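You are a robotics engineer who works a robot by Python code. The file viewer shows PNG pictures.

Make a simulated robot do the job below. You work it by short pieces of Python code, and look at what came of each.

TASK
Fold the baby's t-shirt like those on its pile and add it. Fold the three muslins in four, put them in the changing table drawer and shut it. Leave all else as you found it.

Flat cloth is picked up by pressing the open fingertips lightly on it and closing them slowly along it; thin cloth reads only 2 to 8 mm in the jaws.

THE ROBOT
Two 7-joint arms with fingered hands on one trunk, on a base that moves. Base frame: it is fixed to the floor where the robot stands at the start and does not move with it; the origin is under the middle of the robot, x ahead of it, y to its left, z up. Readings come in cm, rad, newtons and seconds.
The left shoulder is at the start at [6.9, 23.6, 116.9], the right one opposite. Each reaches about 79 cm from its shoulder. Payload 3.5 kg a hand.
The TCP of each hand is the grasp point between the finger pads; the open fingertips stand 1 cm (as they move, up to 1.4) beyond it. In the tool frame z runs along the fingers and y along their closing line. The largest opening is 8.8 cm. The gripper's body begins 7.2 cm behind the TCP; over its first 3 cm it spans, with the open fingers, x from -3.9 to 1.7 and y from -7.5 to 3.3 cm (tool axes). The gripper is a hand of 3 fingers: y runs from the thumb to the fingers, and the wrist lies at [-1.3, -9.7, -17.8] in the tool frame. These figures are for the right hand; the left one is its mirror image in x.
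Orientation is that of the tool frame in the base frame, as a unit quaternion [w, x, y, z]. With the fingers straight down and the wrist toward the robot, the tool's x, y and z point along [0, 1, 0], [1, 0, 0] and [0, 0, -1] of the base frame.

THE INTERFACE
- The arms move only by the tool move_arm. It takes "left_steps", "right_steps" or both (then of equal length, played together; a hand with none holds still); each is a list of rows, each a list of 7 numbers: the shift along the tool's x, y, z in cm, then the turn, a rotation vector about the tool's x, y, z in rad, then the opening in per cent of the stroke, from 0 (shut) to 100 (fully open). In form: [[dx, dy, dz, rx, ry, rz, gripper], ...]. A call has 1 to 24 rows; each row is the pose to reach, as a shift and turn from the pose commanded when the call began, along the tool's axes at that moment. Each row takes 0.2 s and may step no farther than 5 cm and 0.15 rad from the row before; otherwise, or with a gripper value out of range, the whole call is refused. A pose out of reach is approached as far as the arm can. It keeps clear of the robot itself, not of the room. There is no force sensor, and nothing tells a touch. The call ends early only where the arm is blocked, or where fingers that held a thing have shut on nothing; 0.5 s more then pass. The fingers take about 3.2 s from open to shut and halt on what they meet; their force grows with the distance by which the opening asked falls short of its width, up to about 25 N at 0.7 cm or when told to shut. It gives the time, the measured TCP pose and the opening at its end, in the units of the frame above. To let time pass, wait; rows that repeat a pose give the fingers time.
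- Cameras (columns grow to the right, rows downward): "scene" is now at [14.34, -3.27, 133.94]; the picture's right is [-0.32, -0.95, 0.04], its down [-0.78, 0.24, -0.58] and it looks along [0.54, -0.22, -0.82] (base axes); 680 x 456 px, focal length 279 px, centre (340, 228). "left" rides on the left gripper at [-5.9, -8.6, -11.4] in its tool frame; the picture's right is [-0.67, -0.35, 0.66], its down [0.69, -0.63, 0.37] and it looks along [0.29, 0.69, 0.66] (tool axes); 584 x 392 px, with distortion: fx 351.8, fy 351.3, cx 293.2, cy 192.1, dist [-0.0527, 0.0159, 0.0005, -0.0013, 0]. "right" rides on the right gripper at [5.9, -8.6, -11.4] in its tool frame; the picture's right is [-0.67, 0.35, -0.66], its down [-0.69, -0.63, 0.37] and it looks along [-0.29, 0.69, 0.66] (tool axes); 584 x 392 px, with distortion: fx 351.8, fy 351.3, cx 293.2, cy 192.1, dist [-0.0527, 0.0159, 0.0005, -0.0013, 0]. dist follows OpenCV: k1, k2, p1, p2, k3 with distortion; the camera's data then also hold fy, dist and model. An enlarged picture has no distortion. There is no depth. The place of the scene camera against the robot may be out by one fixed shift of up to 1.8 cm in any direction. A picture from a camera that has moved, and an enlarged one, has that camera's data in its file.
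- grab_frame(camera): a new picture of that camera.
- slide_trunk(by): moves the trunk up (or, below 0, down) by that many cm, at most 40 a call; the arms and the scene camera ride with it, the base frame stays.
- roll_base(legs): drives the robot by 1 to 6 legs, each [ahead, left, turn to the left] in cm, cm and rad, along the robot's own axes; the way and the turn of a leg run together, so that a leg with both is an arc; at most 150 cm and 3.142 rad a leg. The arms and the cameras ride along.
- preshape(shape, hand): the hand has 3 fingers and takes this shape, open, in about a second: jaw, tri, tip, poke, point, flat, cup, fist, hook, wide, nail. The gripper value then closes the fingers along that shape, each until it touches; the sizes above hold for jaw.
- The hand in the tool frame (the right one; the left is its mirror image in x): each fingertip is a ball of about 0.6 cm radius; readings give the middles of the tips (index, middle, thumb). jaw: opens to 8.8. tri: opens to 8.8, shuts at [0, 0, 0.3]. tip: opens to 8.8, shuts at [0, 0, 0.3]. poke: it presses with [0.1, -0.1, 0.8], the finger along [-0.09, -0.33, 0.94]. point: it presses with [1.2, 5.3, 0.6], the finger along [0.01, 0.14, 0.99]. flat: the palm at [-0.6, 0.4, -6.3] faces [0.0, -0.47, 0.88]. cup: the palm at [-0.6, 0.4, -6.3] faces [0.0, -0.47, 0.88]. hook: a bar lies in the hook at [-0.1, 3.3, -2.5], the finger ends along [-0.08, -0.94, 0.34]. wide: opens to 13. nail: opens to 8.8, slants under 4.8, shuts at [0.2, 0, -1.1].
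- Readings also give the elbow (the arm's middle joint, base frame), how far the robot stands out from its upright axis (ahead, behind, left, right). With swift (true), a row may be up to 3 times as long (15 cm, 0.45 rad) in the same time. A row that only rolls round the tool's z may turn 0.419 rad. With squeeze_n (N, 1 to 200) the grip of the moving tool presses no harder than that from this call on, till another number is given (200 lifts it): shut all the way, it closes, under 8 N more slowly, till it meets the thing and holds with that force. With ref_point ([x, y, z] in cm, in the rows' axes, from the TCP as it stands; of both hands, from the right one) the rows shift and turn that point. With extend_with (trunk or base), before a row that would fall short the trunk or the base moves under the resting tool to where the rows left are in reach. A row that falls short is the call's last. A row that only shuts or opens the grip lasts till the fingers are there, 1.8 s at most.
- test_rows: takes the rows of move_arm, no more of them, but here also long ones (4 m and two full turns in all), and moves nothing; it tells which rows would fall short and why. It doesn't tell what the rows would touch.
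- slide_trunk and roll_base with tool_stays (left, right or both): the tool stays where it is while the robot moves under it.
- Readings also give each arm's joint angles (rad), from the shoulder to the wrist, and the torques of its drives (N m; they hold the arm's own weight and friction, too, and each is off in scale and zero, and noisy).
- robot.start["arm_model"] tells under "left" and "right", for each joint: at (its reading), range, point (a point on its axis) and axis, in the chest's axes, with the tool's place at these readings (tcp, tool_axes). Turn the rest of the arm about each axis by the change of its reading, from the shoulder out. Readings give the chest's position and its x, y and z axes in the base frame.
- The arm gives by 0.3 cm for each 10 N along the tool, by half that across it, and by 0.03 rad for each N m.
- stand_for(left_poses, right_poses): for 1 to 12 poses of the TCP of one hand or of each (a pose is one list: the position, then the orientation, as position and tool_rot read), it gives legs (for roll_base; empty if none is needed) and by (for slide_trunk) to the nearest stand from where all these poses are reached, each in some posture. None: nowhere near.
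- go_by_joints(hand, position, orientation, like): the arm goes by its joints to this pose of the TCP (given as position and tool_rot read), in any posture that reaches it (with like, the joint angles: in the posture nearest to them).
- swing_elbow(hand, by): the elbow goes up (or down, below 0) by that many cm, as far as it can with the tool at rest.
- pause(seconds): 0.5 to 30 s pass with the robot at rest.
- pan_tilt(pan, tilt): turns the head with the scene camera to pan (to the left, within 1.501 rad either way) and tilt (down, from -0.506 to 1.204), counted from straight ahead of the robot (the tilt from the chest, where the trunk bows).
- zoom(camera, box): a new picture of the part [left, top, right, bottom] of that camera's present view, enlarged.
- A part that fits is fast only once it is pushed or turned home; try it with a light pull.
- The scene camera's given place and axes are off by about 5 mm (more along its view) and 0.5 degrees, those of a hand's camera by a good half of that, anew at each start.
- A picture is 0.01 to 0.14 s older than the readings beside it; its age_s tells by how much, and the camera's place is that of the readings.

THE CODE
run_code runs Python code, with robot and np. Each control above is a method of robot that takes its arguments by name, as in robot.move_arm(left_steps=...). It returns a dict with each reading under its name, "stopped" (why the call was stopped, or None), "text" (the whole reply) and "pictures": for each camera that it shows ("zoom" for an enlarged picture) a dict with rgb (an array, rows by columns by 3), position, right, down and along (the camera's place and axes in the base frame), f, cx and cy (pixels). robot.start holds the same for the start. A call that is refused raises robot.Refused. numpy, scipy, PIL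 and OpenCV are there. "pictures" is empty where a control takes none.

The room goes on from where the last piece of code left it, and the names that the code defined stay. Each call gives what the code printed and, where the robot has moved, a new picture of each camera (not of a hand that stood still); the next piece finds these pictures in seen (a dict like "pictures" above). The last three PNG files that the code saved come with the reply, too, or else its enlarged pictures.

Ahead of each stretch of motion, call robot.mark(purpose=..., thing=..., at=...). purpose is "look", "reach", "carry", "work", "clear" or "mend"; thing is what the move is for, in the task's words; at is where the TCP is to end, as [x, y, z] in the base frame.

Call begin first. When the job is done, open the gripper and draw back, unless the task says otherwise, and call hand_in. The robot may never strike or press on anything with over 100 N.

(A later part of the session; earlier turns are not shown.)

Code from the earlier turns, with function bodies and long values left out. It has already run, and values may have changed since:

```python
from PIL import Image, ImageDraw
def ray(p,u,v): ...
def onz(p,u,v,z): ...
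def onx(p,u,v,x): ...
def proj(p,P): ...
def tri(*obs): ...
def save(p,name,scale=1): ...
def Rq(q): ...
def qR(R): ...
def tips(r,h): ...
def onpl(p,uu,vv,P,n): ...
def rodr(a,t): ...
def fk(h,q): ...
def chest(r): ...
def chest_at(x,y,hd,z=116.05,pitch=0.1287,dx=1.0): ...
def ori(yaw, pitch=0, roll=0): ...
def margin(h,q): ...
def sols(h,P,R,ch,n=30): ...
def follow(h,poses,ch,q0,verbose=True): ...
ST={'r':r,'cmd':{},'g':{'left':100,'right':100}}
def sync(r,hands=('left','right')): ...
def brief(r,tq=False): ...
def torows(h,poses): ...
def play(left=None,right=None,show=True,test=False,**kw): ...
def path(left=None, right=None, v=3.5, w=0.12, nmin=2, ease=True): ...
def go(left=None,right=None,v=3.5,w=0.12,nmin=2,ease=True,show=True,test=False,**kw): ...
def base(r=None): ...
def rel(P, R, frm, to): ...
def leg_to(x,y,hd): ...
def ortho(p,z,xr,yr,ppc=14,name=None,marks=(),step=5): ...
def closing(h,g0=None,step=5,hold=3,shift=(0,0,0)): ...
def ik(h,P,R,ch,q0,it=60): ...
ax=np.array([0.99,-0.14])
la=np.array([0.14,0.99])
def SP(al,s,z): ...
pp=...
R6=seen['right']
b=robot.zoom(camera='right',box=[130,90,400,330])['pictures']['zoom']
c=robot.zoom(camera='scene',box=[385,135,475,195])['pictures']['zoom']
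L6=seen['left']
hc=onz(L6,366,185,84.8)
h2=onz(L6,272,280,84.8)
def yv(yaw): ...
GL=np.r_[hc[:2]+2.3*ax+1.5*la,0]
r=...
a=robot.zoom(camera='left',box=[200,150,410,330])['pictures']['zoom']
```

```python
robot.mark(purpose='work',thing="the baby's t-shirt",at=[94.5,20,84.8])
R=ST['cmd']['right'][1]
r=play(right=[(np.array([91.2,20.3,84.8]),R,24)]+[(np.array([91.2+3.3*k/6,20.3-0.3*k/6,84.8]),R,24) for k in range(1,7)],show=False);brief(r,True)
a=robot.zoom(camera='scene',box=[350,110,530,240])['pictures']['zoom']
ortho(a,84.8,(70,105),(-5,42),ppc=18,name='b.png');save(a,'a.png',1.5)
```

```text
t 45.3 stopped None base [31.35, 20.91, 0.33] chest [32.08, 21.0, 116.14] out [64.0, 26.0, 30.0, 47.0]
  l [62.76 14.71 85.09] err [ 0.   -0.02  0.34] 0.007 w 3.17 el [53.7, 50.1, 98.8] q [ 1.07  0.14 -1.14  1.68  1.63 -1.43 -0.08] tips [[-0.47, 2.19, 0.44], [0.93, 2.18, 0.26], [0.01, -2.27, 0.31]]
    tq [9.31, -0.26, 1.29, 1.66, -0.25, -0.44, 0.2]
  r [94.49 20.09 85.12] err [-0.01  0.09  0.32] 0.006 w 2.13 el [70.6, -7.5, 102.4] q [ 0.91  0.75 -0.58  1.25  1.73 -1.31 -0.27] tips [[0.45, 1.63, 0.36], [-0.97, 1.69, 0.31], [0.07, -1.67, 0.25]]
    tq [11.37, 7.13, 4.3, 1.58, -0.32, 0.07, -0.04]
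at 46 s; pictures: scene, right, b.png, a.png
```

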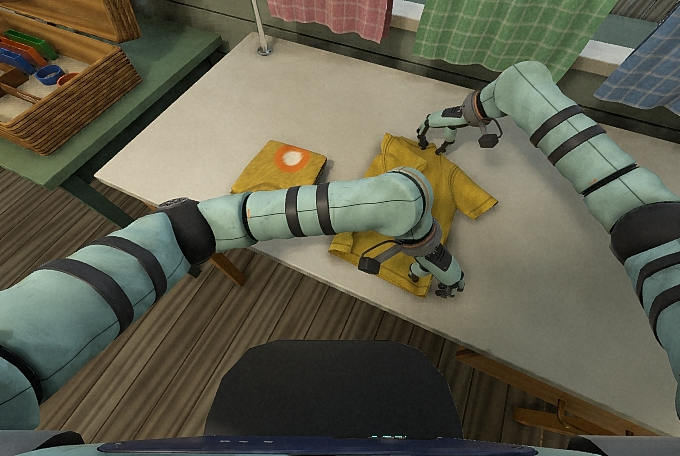

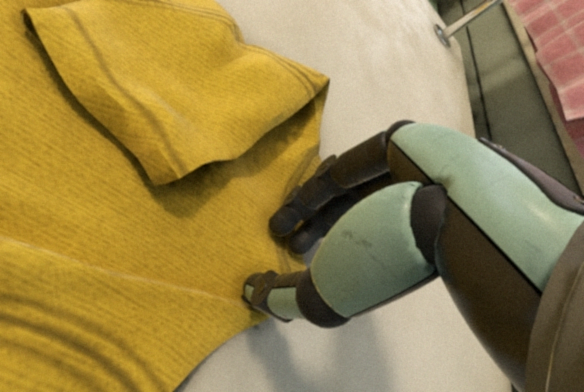

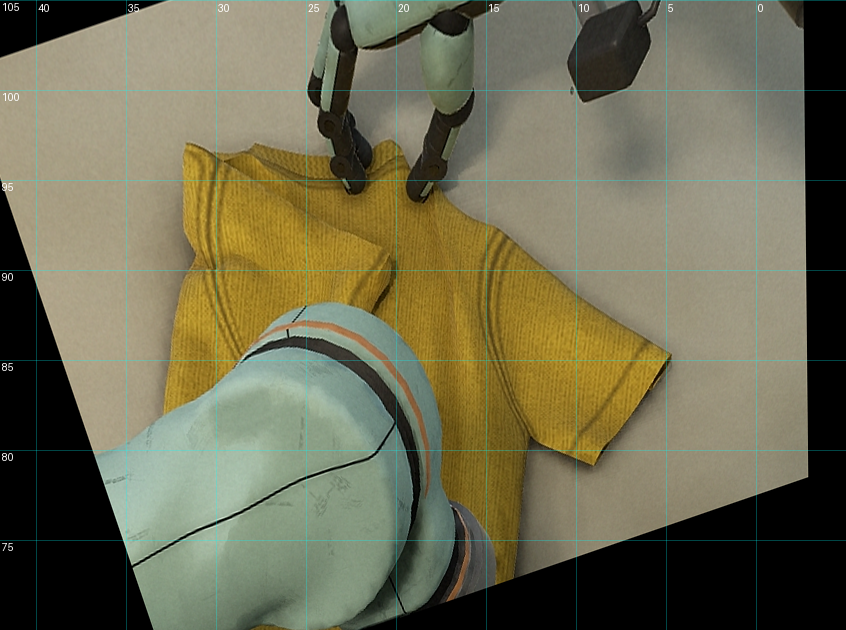

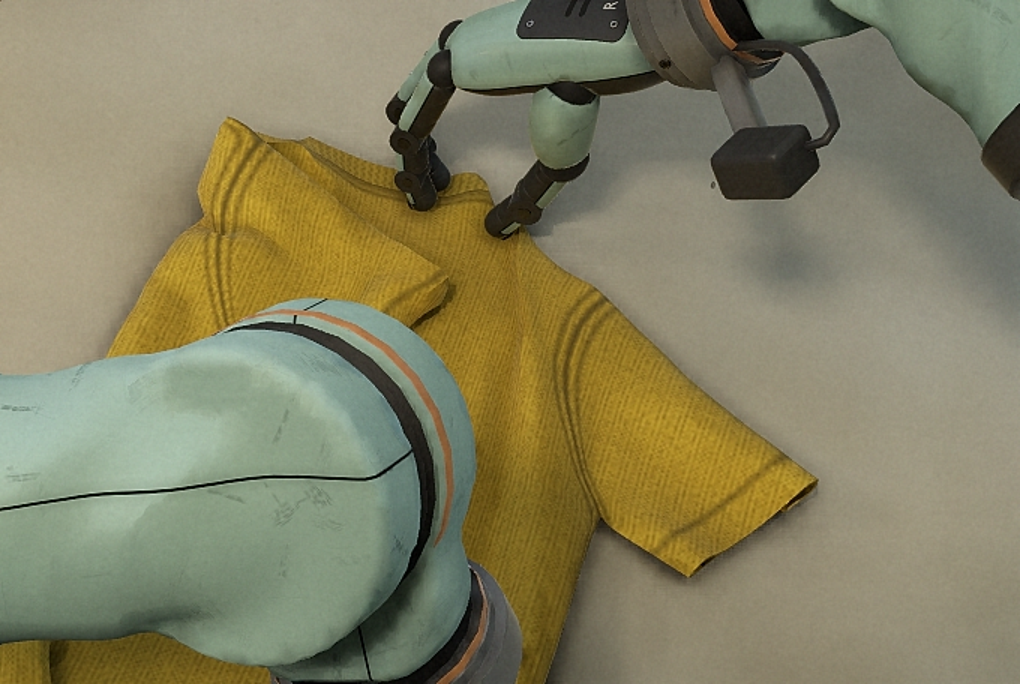

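```python
GR=np.array([84.5,6.6,0])
robot.mark(purpose='reach',thing="the baby's t-shirt",at=[84.5,6.6,84.8])
r=go(right=[([93.5,18.8,88],ori(74),28),([87,10,89.5],ori(60),36),(GR+[0,0,86.2],ori(56),36),(GR+[0,0,84.8],None,36)],v=2.8,show=False);brief(r,True)
a=robot.zoom(camera='right',box=[140,130,400,350])['pictures']['zoom']
a=robot.zoom(camera='left',box=[200,150,410,330])['pictures']['zoom']
```

```text
t 47.8 stopped None base [31.36, 20.92, 0.33] chest [32.04, 20.95, 116.1] out [51.0, 26.0, 30.0, 59.0]
  l [62.77 14.73 85.11] err [0.01 0.   0.36] 0.006 w 3.1 el [53.7, 50.19, 98.8] q [ 1.07  0.14 -1.14  1.68  1.63 -1.43 -0.08] tips [[-0.47, 2.19, 0.44], [0.93, 2.18, 0.26], [-0.01, -2.17, 0.26]]
    tq [8.77, -1.0, 1.1, 1.43, 0.04, -0.39, 0.19]
  r [84.52  6.6  85.15] err [0.02 0.   0.35] 0.006 w 3.1 el [60.3, -23.1, 104.5] q [ 0.35  1.19 -0.38  1.94  1.5  -1.07  0.2 ] tips [[0.61, 2.09, 0.31], [-0.9, 2.07, 0.32], [0.08, -2.2, 0.32]]
    tq [3.86, 7.7, 3.65, 1.25, 0.13, -0.43, -0.08]
at 48 s; pictures: scene, right, 073_zoom.png, 074_zoom.png
```

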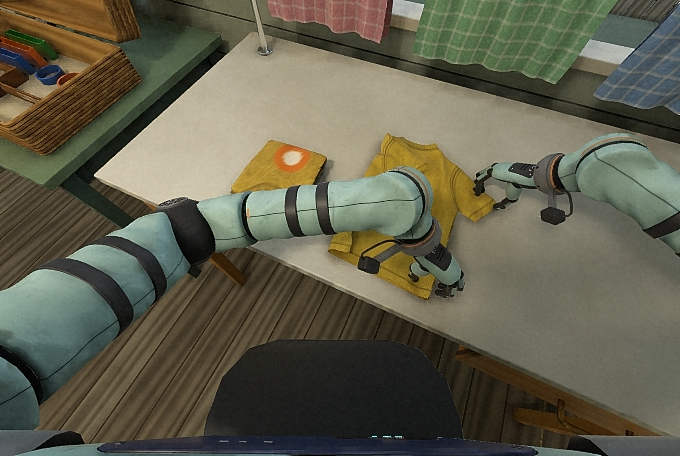

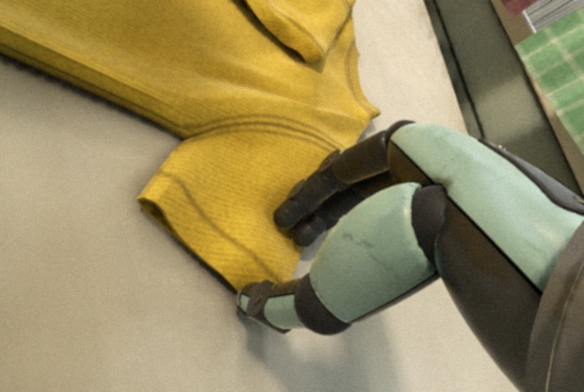

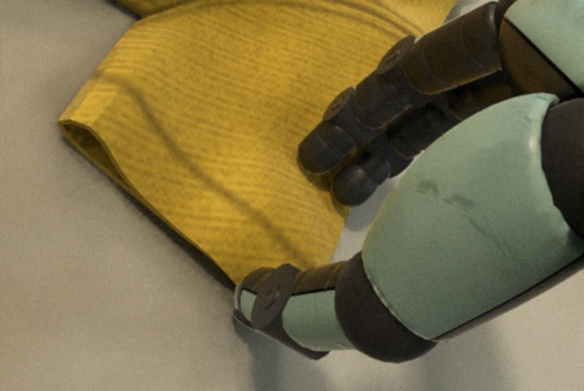

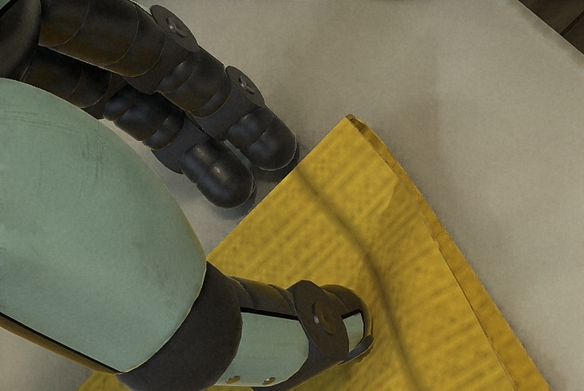

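```python
robot.mark(purpose='work',thing="the baby's t-shirt",at=[84.5,6.6,84.8])
r=play(left=closing('left',hold=1,shift=np.r_[1.0*la,0]),right=closing('right',hold=1),show=False);brief(r,True)
a=robot.zoom(camera='left',box=[200,150,410,330])['pictures']['zoom']
b=robot.zoom(camera='right',box=[150,150,400,340])['pictures']['zoom']
c=robot.zoom(camera='scene',box=[310,110,560,310])['pictures']['zoom']
ortho(c,84.8,(54,105),(-5,48),ppc=16,name='b.png');save(a,'a.png');save(b,'c.png')
```

```text
t 50.1 stopped None base [31.36, 20.91, 0.33] chest [32.06, 20.94, 116.09] out [50.0, 26.0, 30.0, 59.0]
  l [62.9  15.7  84.94] err [ 0.   -0.02  0.19] 0.005 w 0.63 el [53.4, 51.0, 98.7] q [ 1.06  0.17 -1.13  1.7   1.65 -1.43 -0.11] tips [[-0.64, 0.7, 0.32], [0.89, 0.57, 0.19], [-0.19, -0.44, -0.06]]
    tq [10.9, -0.59, 2.49, 2.14, -0.08, -0.51, 0.23]
  r [84.55  6.67 85.14] err [0.05 0.07 0.34] 0.006 w 0.59 el [60.3, -23.1, 104.5] q [ 0.35  1.19 -0.38  1.94  1.5  -1.07  0.21] tips [[0.49, 0.8, 0.28], [-1.17, 0.79, 0.23], [-0.17, -0.05, -0.14]]
    tq [4.46, 8.56, 4.02, 0.25, -0.22, -0.4, -0.05]
at 50 s; pictures: scene, right, left, b.png, a.png, c.png
```

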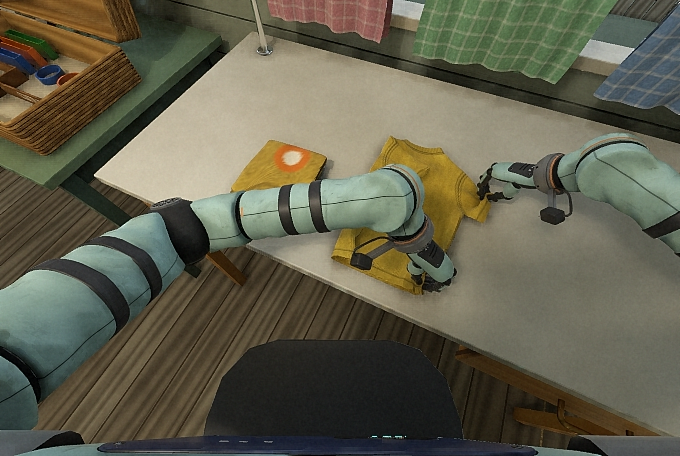

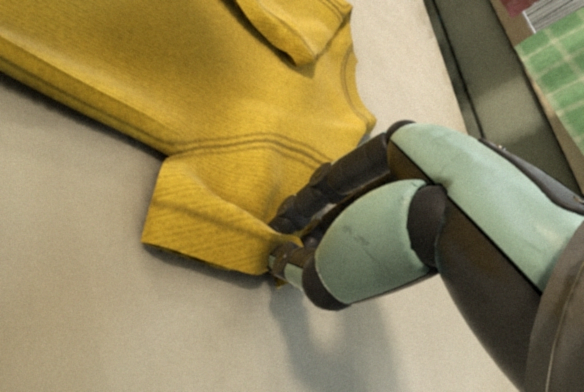

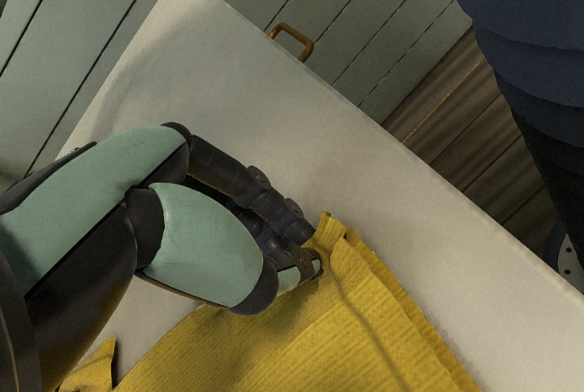

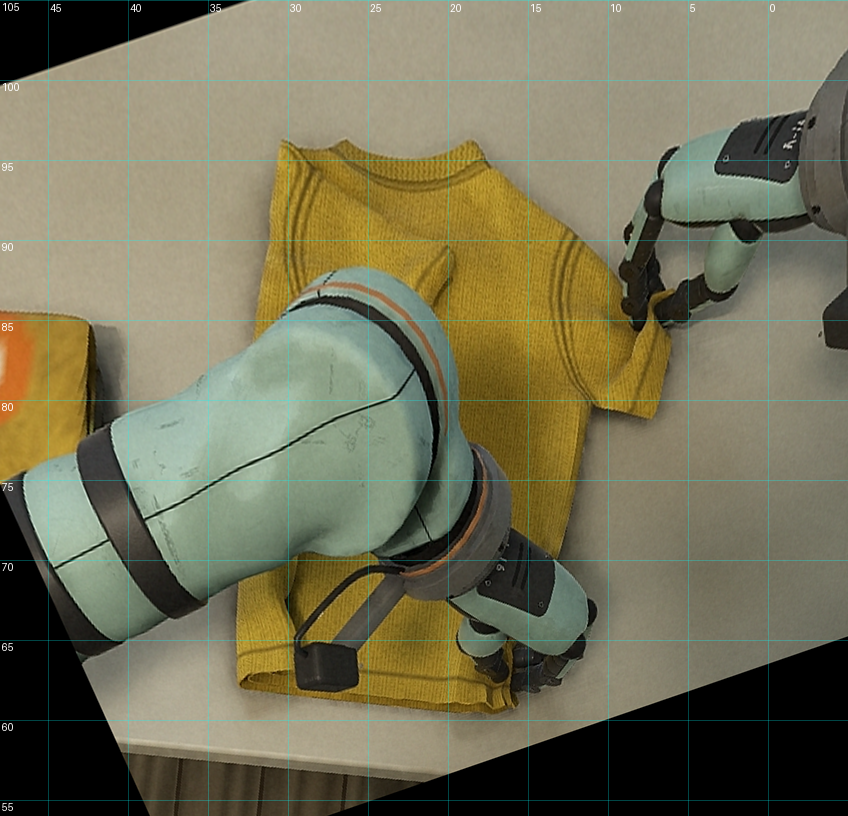

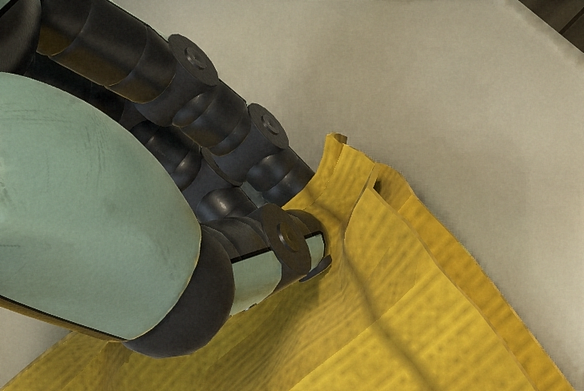

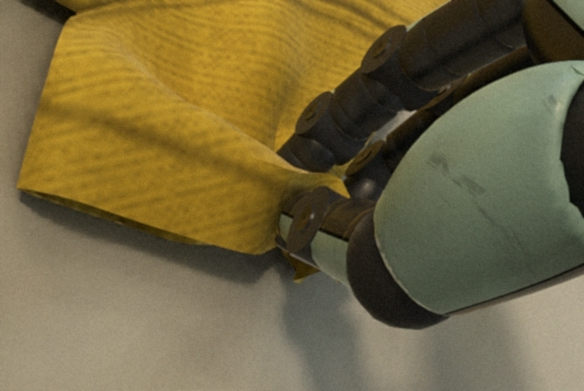

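```python
O=np.array([61.5,26.2]);ax=np.array([0.993,-0.117]);la=np.array([0.117,0.993])
for h in('left','right'):
    d=ST['cmd'][h][0][:2]-O;print(h,d@ax,d@la)
robot.mark(purpose='work',thing="the baby's t-shirt",at=[float(x) for x in SP(25.2,1.0,87.3)])
pp=path(right=[(SP(25.2,-14.6,89.3),ori(60)),(SP(25.3,-10.2,92.6),ori(72)),(SP(25.3,-5,93),ori(88)),(SP(25.2,-0.8,90.6),ori(102)),(SP(25.2,1.0,87.6),ori(108))],
        left=[(SP(2.6,-9.6,86.8),ori(-98)),(SP(2.6,-8.2,88),ori(-98)),(SP(2.5,-6.6,88.2),ori(-97)),(SP(2.4,-5.2,87.4),ori(-97)),(SP(2.4,-4.6,86.4),ori(-97))],v=2.2)
print([round(float(np.linalg.norm(a[0]-b[0])),1) for a,b in zip(pp['left'],pp['right'])])
r=play(**pp)
a=robot.zoom(camera='scene',box=[280,100,540,310])['pictures']['zoom']
ortho(a,84.8,(54,105),(-5,48),ppc=16,name='b.png');save(a,'a.png',1.5)
```

```text
left 2.6149835067877385 -10.244567120358987
right 25.132199999999997 -16.771800000000002
[23.4, 23.3, 23.3, 23.2, 23.3, 23.2, 23.3, 23.4, 23.4, 23.4, 23.5, 23.5]
t 53.2 stopped None base [31.35, 20.92, 0.33] chest [32.25, 21.03, 116.11] out [60.0, 26.0, 32.0, 46.0]
  l [63.38 21.36 86.43] err [0.04 0.01 0.03] 0.007 w 0.42 el [52.3, 55.8, 99.4] q [ 1.04  0.33 -1.07  1.82  1.74 -1.48 -0.12] tips [[-0.37, 0.74, 0.33], [0.79, 0.61, 0.21], [-0.14, -0.5, 0.07]]
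  r [86.65 24.31 87.66] err [0.01 0.07 0.06] 0.006 w 0.46 el [71.5, -6.0, 103.2] q [ 0.97  0.73 -0.66  1.38  2.04 -1.59 -0.51] tips [[0.67, 0.81, 0.3], [-1.03, 0.72, 0.28], [-0.14, -0.1, -0.08]]
at 53 s; pictures: scene, right, left, b.png, a.png
```

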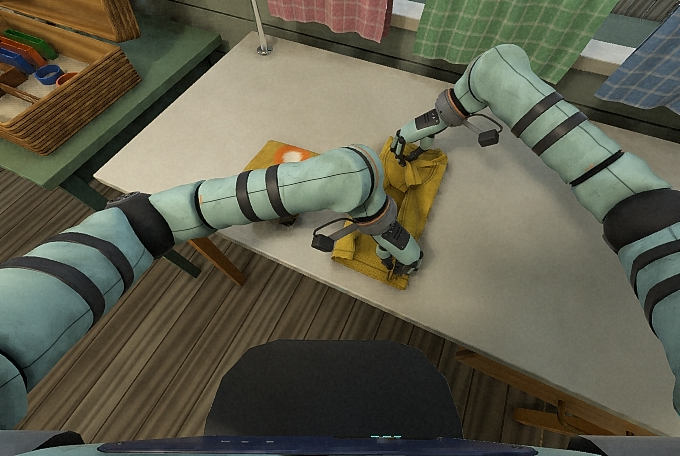

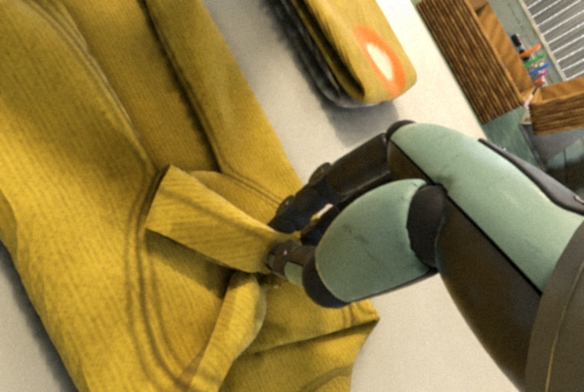

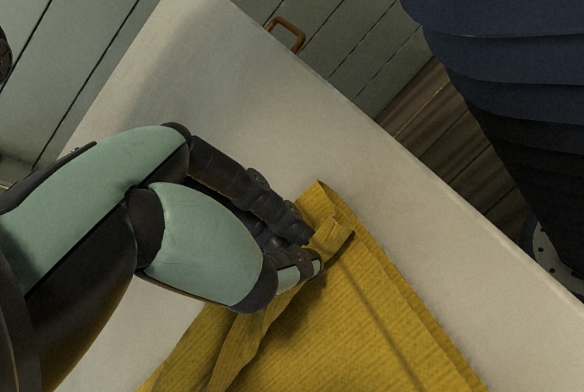

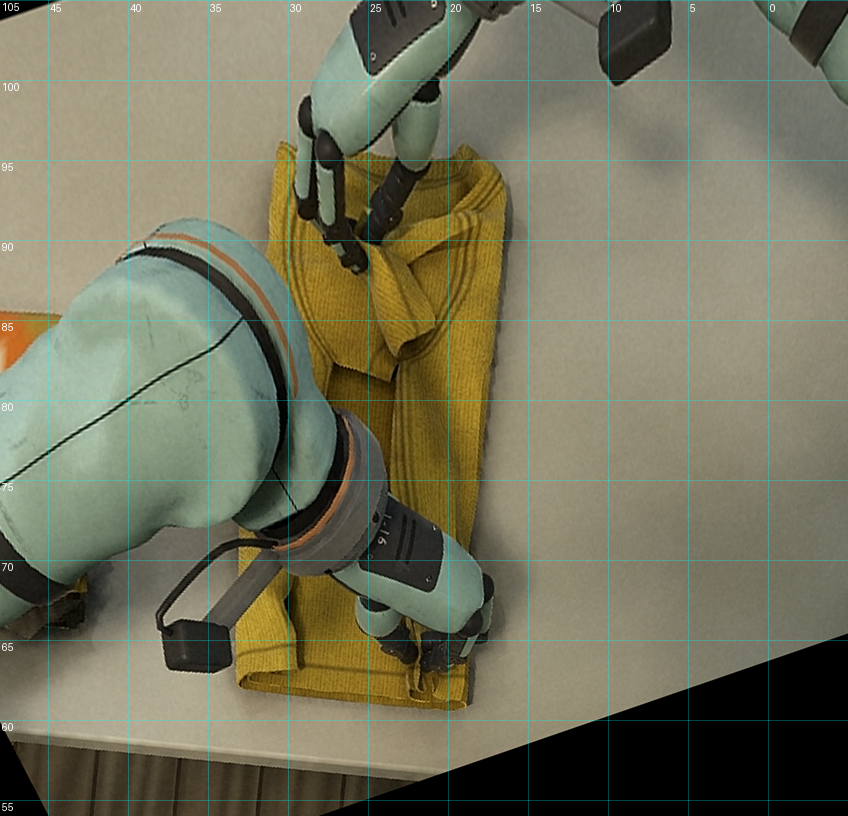

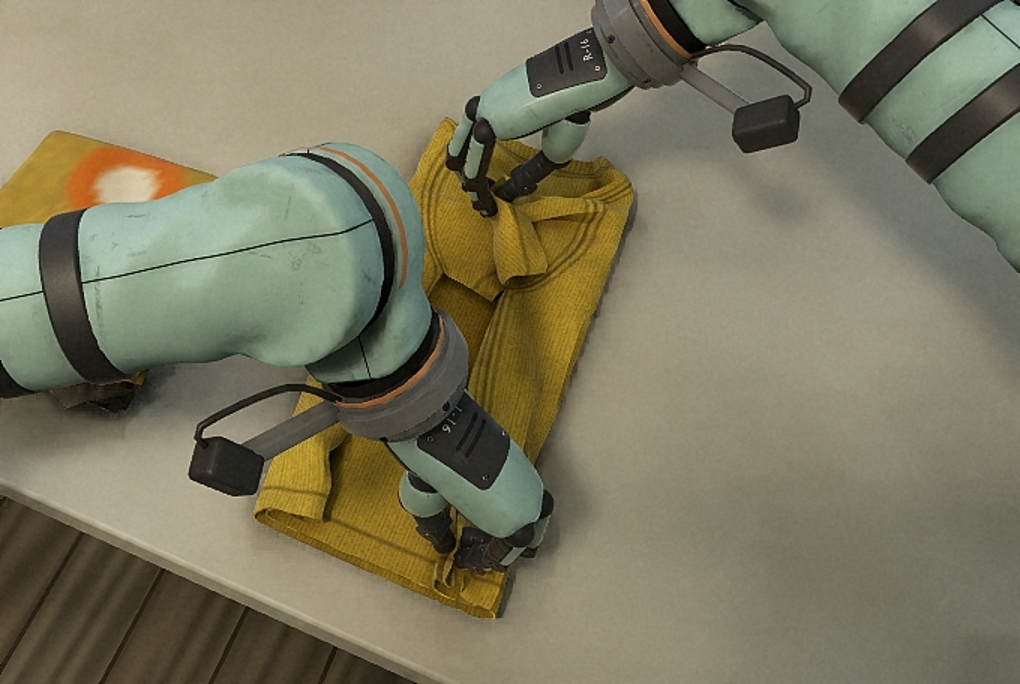

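```python
robot.mark(purpose='clear',thing="the baby's t-shirt",at=[float(x) for x in SP(23.5,6.5,90)])
pp=path(right=[(SP(24.6,2.4,87.0),ori(106),30),(SP(23.6,5.6,87.0),ori(104),36),(SP(23.5,6.8,90.5),ori(100),36)],
        left=[(SP(2.4,-3.3,86.1),ori(-97),30),(SP(2.6,0.6,86.1),ori(-97),36),(SP(4,3,90.5),ori(-92),36)],v=2)
r=play(**pp)
a=robot.zoom(camera='scene',box=[280,100,540,310])['pictures']['zoom']
save(a,'a.png',1.5)
```

```text
t 55.5 stopped None base [31.35, 20.91, 0.33] chest [32.23, 21.08, 116.17] out [60.0, 26.0, 38.0, 44.0]
  l [65.86 28.77 90.51] err [0.04 0.06 0.01] 0.008 w 3.06 el [51.0, 61.4, 102.5] q [ 1.07  0.53 -0.96  1.89  1.9  -1.51 -0.13] tips [[-0.51, 2.27, 0.3], [0.85, 2.27, 0.24], [-0.01, -2.28, 0.23]]
  r [85.65 30.32 90.54] err [0.02 0.12 0.04] 0.009 w 2.98 el [72.6, -2.8, 104.4] q [ 1.06  0.66 -0.72  1.42  1.9  -1.49 -0.25] tips [[0.5, 2.15, 0.24], [-0.88, 2.23, 0.25], [0.06, -2.23, 0.31]]
at 55 s; pictures: scene, right, left, a.png
```

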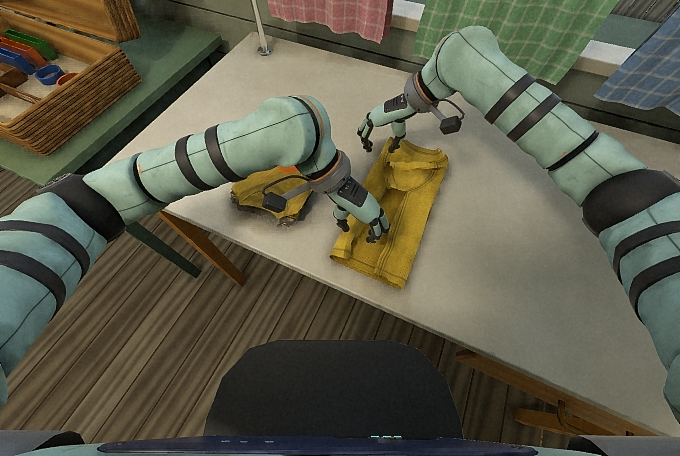

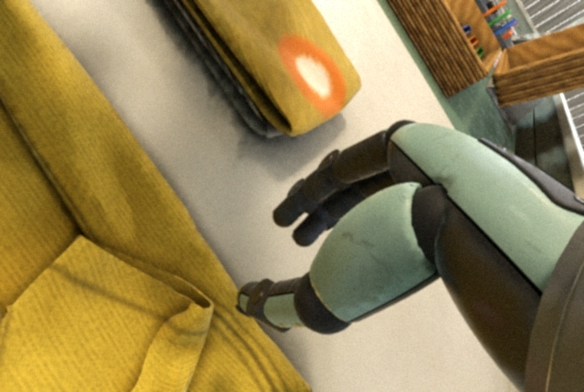

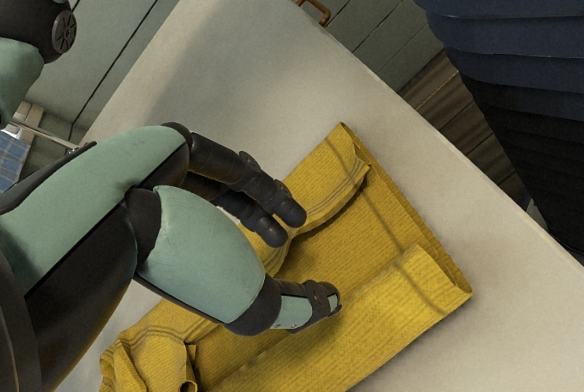

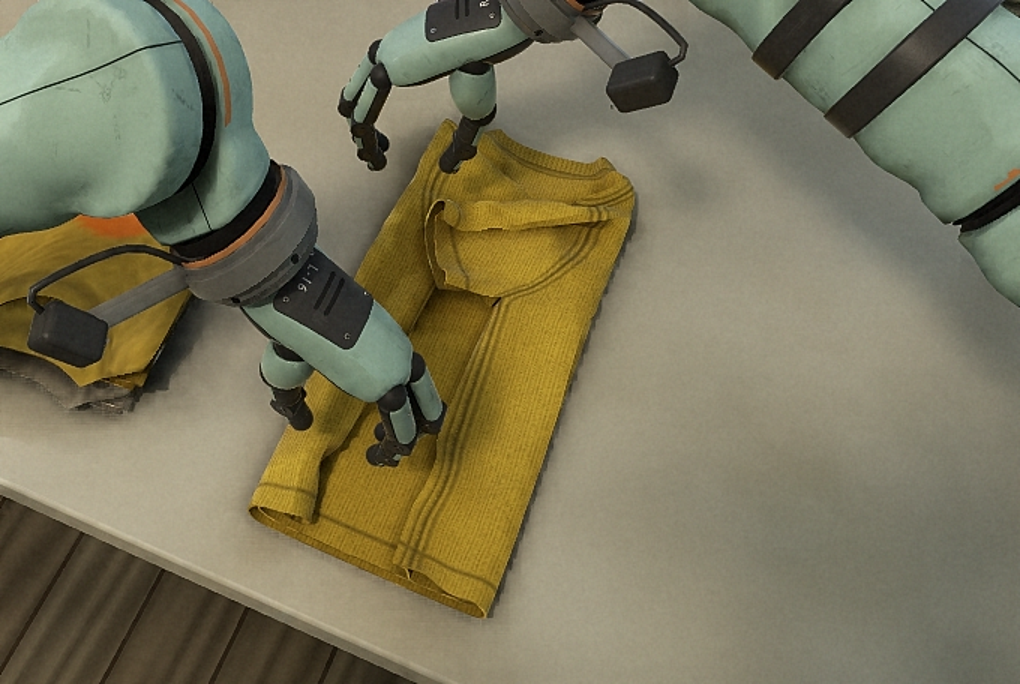

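```python
robot.mark(purpose='reach',thing="the baby's t-shirt",at=[91,14.5,94])
r=robot.roll_base(legs=[leg_to(31.5,27,-0.1)]);sync(r);brief(r)
pp=path(right=[([91,14.5,94],ori(25),40)],left=[([78,27,96],ori(-75),40),([92,31,94],ori(-38),40)][1:],v=3.5)
play(**pp,test=True)
r=play(**pp)
a=robot.zoom(camera='scene',box=[240,60,500,290])['pictures']['zoom']
ortho(a,85.2,(54,105),(5,45),ppc=16,name='b.png');save(a,'a.png',1.5)
```

```text
t 57.2 stopped None base [31.64, 26.87, -0.099] chest [32.41, 26.63, 116.17] out [60.0, 26.0, 38.0, 44.0]
  l [66.14 19.51 90.48] err [0. 0. 0.] 0.000 w 3.06 el [66.4, 55.4, 102.5] q [ 1.07  0.53 -0.96  1.89  1.9  -1.51 -0.13] tips [[-0.51, 2.27, 0.3], [0.85, 2.27, 0.24], [-0.01, -2.28, 0.23]]
  r [84.77 12.64 90.54] err [0. 0. 0.] 0.000 w 2.98 el [59.0, -12.0, 104.3] q [ 1.06  0.66 -0.72  1.42  1.9  -1.49 -0.26] tips [[0.5, 2.15, 0.24], [-0.88, 2.23, 0.25], [0.06, -2.23, 0.31]]
every row is in reach
left fingertips at the last pose, as now bent (base frame): [[93.4, 29.2, 93.7], [94.3, 30.3, 93.7], [90.3, 32.3, 93.8]]
right fingertips at the last pose, as now bent (base frame): [[92.8, 15.8, 93.7], [93.4, 14.6, 93.7], [89.0, 13.5, 93.7]]
t 60.7 stopped None base [31.64, 26.87, -0.099] chest [32.48, 26.69, 116.16] out [66.0, 26.0, 44.0, 41.0]
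  l [91.97 30.96 93.96] err [-0.03 -0.04 -0.04] 0.007 w 3.4 el [67.0, 60.2, 107.2] q [ 1.15  0.73 -0.81  1.54  1.39 -1.37  0.74] tips [[-0.48, 2.26, 0.35], [0.88, 2.32, 0.21], [0.13, -2.28, 0.18]]
  r [90.99 14.4  94.  ] err [-0.01 -0.1   0.  ] 0.003 w 3.38 el [61.4, -9.8, 106.9] q [ 1.19  0.62 -0.82  1.47  1.33 -1.41  0.81] tips [[0.55, 2.45, 0.27], [-0.98, 2.47, 0.35], [-0.02, -2.39, 0.34]]
at 61 s; pictures: scene, right, left, b.png, a.png
```

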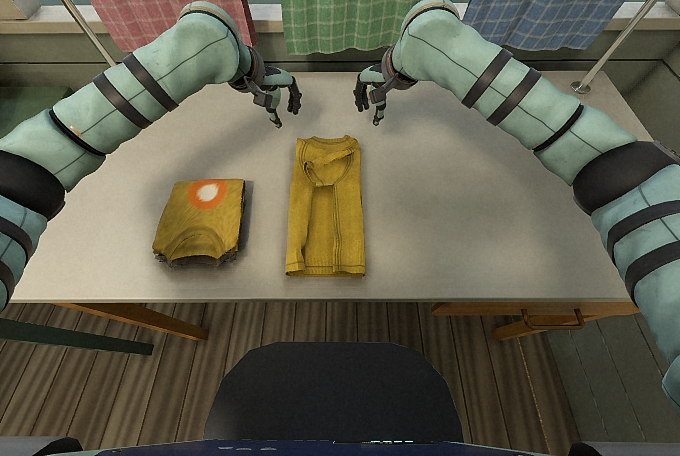

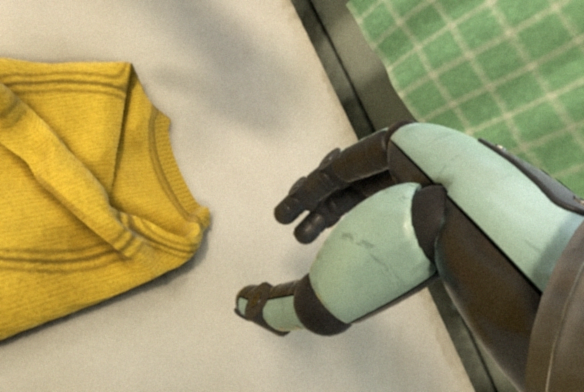

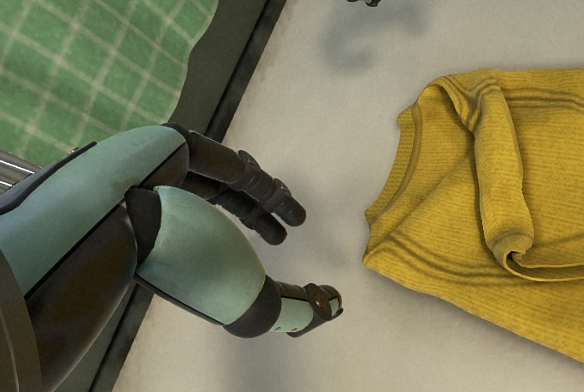

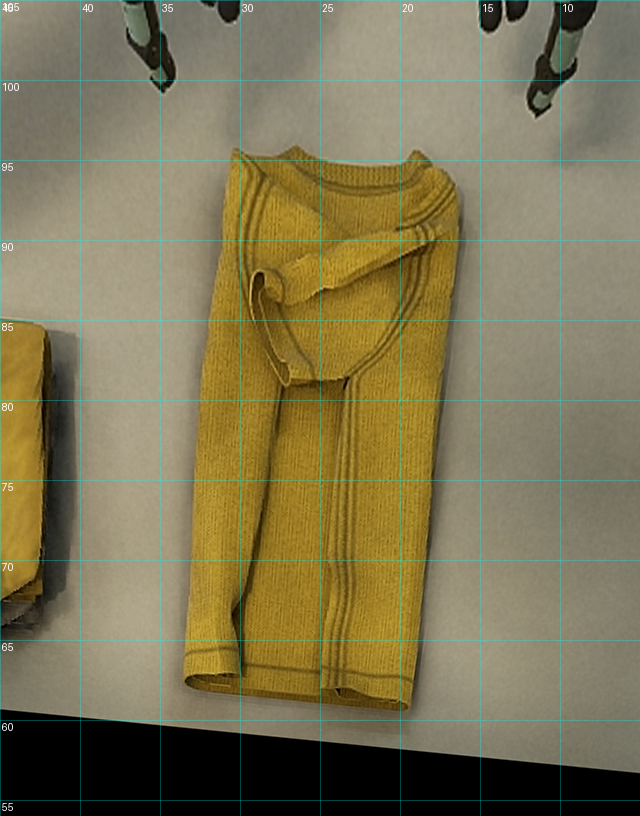

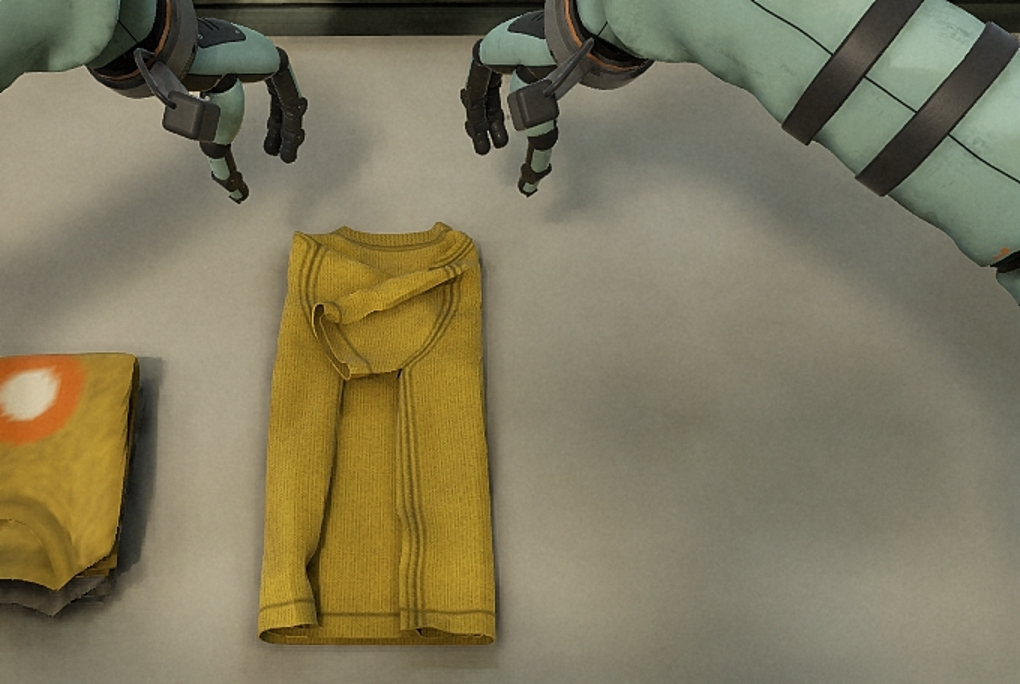

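```python
L7=seen['left'];R7=seen['right'];C7=a
print('L corner',tri((L7,363,262),(R7,132,63)),onz(C7,297/1.5,232/1.5,85.2))
print('L neck',tri((L7,364,212),(R7,170,119)))
print('R neck',tri((L7,398,122),(R7,210,212)),onz(C7,441/1.5,222/1.5,85.2))
print('R sh',tri((L7,440,78),(R7,198,252)))
print('sleeve',tri((L7,472,130),(R7,125,215)))
A_=ortho(L7,85.2,(80,102),(10,38),ppc=22);B_=ortho(R7,85.2,(80,102),(10,38),ppc=22)
I=Image.new('RGB',(A_.width*2,A_.height));I.paste(A_,(0,0));I.paste(B_,(A_.width,0));I.save('a.png')
```

```text
L corner (array([94.46, 29.79, 85.77]), [0.08, 0.08]) [95.56 30.22 85.2 ]
L neck (array([96.5 , 26.06, 84.19]), [0.18, 0.18])
R neck (array([95.98, 18.44, 84.05]), [0.09, 0.09]) [95.52 18.77 85.2 ]
R sh (array([92.53, 16.21, 85.79]), [0.01, 0.01])
sleeve (array([89.83, 20.05, 85.06]), [0.07, 0.07])
at 61 s; pictures: a.png
```

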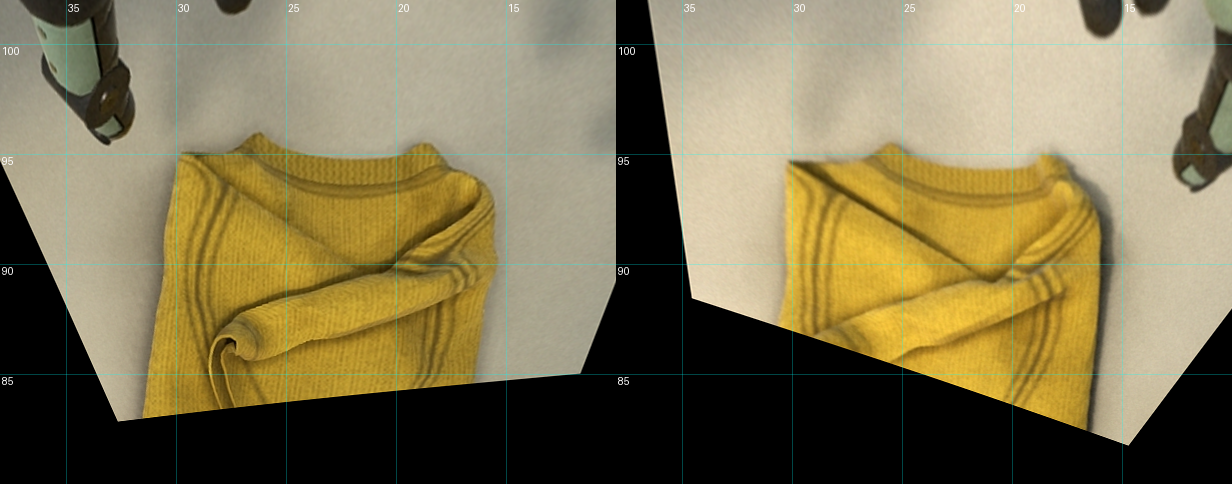

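```python
sync(ST['r'])
GL=np.array([93.5,28.4,0]);GR=np.array([93.2,17.7,0]);RL=ori(-22,-3,-9);RR=ori(10,-3,9)
robot.mark(purpose='reach',thing="the baby's t-shirt",at=[93.2,17.7,84.9])
pp=path(left=[(GL+[0,0.3,88.5],RL,38),(GL+[0,0,86],RL,38),(GL+[0,0,84.95],RL,38)],right=[(GR+[0,-0.3,88.5],RR,38),(GR+[0,0,86],RR,38),(GR+[0,0,84.95],RR,38)],v=2.2)
play(**pp,test=True)
r=play(**pp,show=False);brief(r,True);print(tips(r,'left'),tips(r,'right'))
a=robot.zoom(camera='scene',box=[260,80,400,180])['pictures']['zoom']
```

```text
every row is in reach
left fingertips at the last pose, as now bent (base frame): [[95.4, 27.1, 84.6], [95.9, 28.4, 84.4], [91.4, 29.4, 84.9]]
right fingertips at the last pose, as now bent (base frame): [[95.5, 18.7, 84.6], [95.7, 17.2, 84.4], [90.8, 17.4, 84.8]]
t 62.4 stopped None base [31.64, 26.87, -0.099] chest [32.3, 26.71, 116.19] out [68.0, 26.0, 40.0, 36.0]
  l [93.5  28.46 85.24] err [0.   0.06 0.29] 0.003 w 3.44 el [66.6, 56.1, 103.2] q [ 1.08  0.56 -0.86  1.29  1.2  -1.22  0.94] tips [[-0.48, 2.26, 0.35], [0.88, 2.32, 0.21], [-0.06, -2.39, 0.22]]
    tq [11.45, 1.54, 1.47, 1.57, 0.25, -0.39, 0.16]
  r [93.16 17.75 85.23] err [-0.04  0.05  0.28] 0.007 w 3.38 el [61.6, -4.6, 103.1] q [ 1.14  0.42 -0.86  1.18  1.12 -1.23  0.99] tips [[0.57, 2.33, 0.35], [-0.87, 2.36, 0.31], [-0.09, -2.33, 0.33]]
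    tq [11.28, 2.41, 2.75, 1.22, 0.32, -0.29, 0.0]
[[95.38 27.13 84.85]
 [95.95 28.38 84.78]
 [91.24 29.27 85.15]] [[95.34 18.76 84.87]
 [95.6  17.35 84.68]
 [90.86 17.31 85.  ]]
at 62 s; pictures: scene, right, left, 094_zoom.png
```

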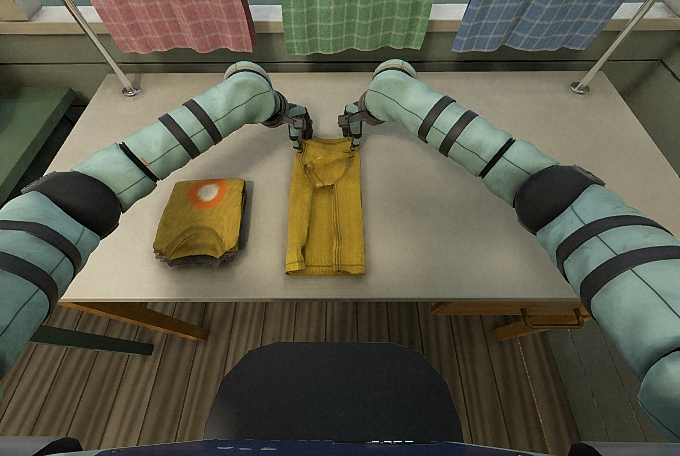

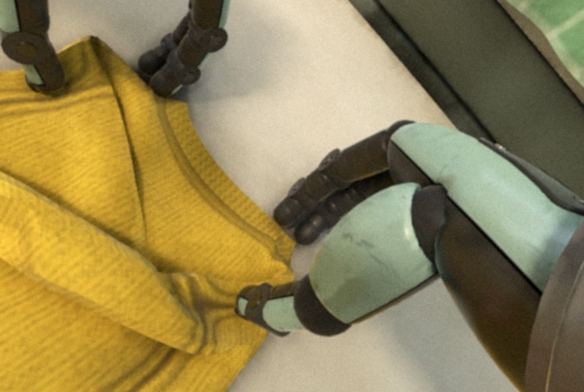

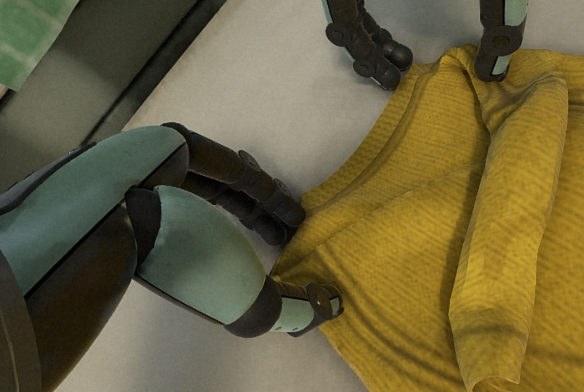

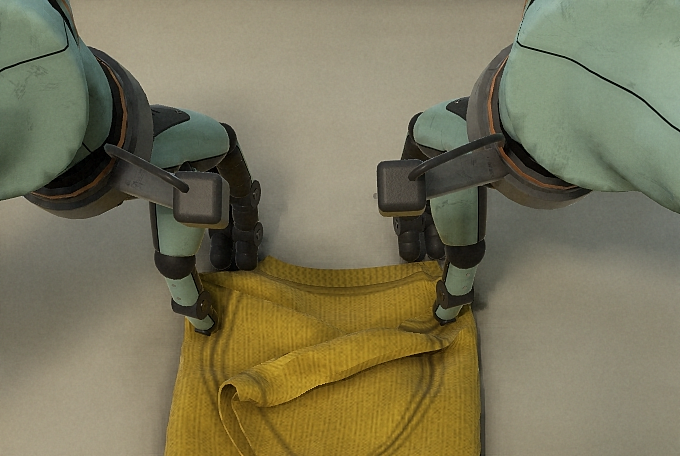

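```python
robot.mark(purpose='work',thing="the baby's t-shirt",at=[92,17.7,84.9])
r=play(left=closing('left',hold=1,shift=(-1.1,0.3,-0.05)),right=closing('right',hold=1,shift=(-1.1,0,-0.05)),show=False);brief(r,True)
a=robot.zoom(camera='scene',box=[240,90,420,290])['pictures']['zoom']
ortho(a,85.2,(54,105),(5,45),ppc=16,name='b.png')
```

```text
t 64.7 stopped None base [31.64, 26.87, -0.099] chest [32.36, 26.72, 116.16] out [66.0, 26.0, 41.0, 37.0]
  l [92.43 28.76 85.04] err [0.03 0.06 0.14] 0.005 w 0.87 el [66.2, 56.9, 102.8] q [ 1.06  0.58 -0.86  1.36  1.19 -1.24  0.98] tips [[-0.71, 1.03, 0.26], [0.89, 0.79, 0.19], [-0.42, -0.37, 0.05]]
    tq [13.06, 2.55, 3.04, 1.93, 0.0, -0.22, 0.11]
  r [92.16 17.81 85.09] err [0.06 0.11 0.19] 0.008 w 0.7 el [61.2, -5.4, 102.7] q [ 1.11  0.44 -0.86  1.24  1.11 -1.25  1.03] tips [[0.49, 0.88, 0.26], [-0.89, 0.95, 0.2], [0.12, -0.29, -0.04]]
    tq [11.14, 2.93, 3.19, 0.91, 0.1, -0.62, -0.09]
at 65 s; pictures: scene, right, left, b.png
```

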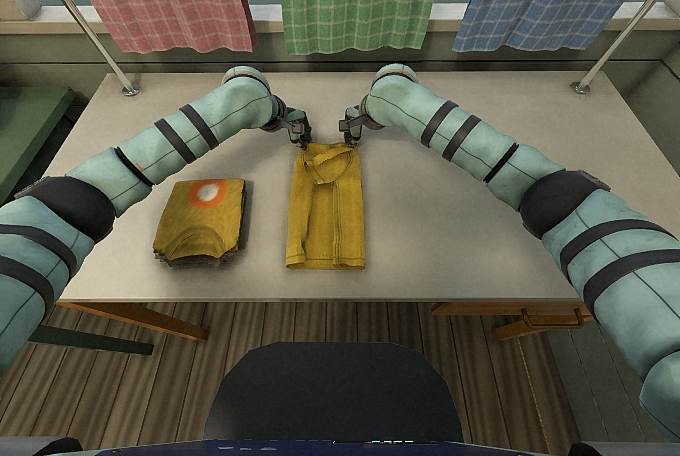

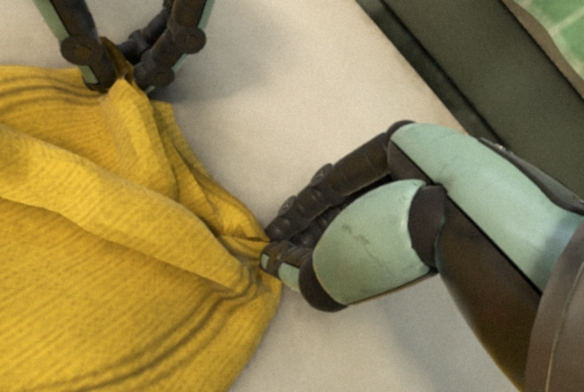

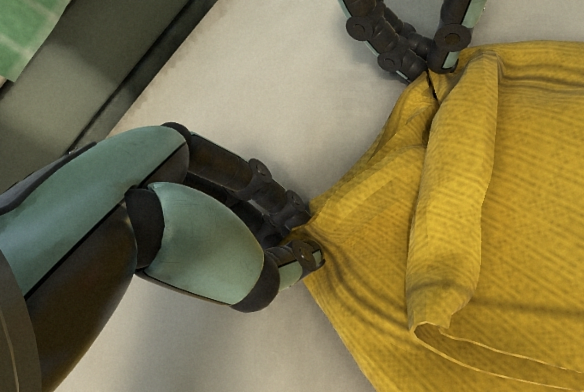

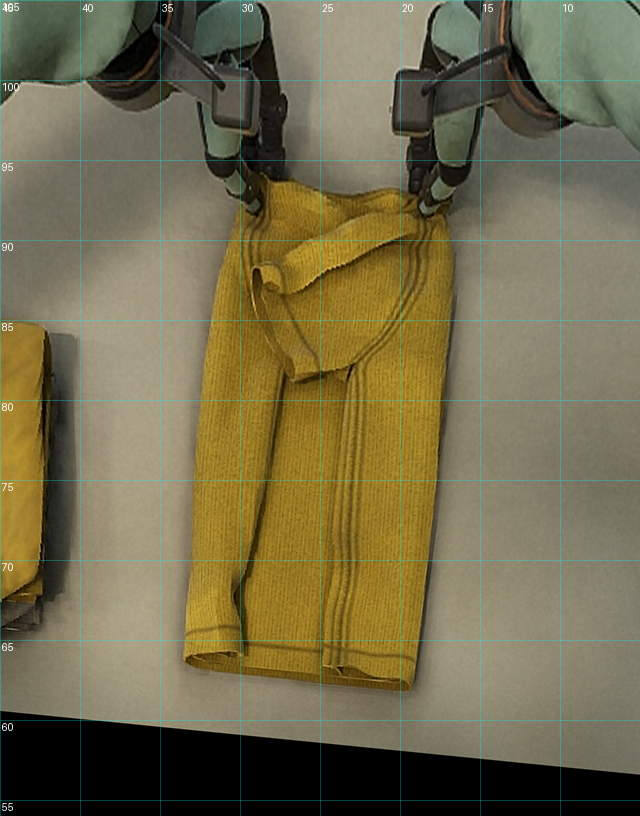

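```python
O=np.array([62.6,25.9]);ax=np.array([0.9954,-0.096]);la=np.array([0.096,0.9954])
for h in('left','right'):
    d=ST['cmd'][h][0][:2]-O;print(h,d@ax,d@la)
def arc(th,s,a0=30): 
    t=np.radians(th);return SP((a0+3.8)/2+(a0-3.8)/2*np.cos(t),s,85+1.3*th/90+10.8*np.sin(t))
ths=[25,55,90,125,150]
robot.mark(purpose='work',thing="the baby's t-shirt",at=[float(x) for x in SP(3.8,-5.4,87.6)])
pp=path(left=[(arc(t,5.6,29.5),ori(-22-10*t/180,-3,-9)) for t in ths],right=[(arc(t,-5.4,30.1),ori(10+10*t/180,-3,9)) for t in ths],v=2.4)
play(**pp,test=True)
r=play(**pp)
a=robot.zoom(camera='scene',box=[220,140,440,310])['pictures']['zoom']
```

```text
left 29.394120000000004 5.647920000000001
right 30.151500000000006 -5.330279999999998
every row is in reach
left fingertips at the last pose, as now bent (base frame): [[69.1, 29.8, 92.4], [69.8, 31.2, 92.3], [68.2, 30.7, 92.7]]
right fingertips at the last pose, as now bent (base frame): [[68.3, 20.9, 92.2], [68.7, 19.5, 92.1], [67.3, 20.1, 92.5]]
t 68.2 stopped None base [31.64, 26.87, -0.099] chest [32.35, 26.71, 116.18] out [42.0, 26.0, 50.0, 45.0]
  l [68.61 30.9  92.66] err [-0.02 -0.04  0.09] 0.010 w 0.27 el [62.4, 66.9, 105.2] q [ 0.94  0.93 -0.91  2.43  1.31 -1.7   1.68] tips [[-0.48, 1.03, 0.45], [0.94, 0.47, 0.08], [-0.42, -0.32, 0.09]]
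  r [67.64 20.07 92.56] err [ 0.02  0.08 -0.01] 0.006 w 0.08 el [57.0, -14.1, 103.5] q [ 1.    0.74 -0.98  2.36  1.28 -1.83  1.81] tips [[0.62, 0.78, 0.4], [-0.85, 0.73, 0.38], [0.24, -0.37, 0.14]]
at 69 s; pictures: scene, right, left, 101_zoom.png
```

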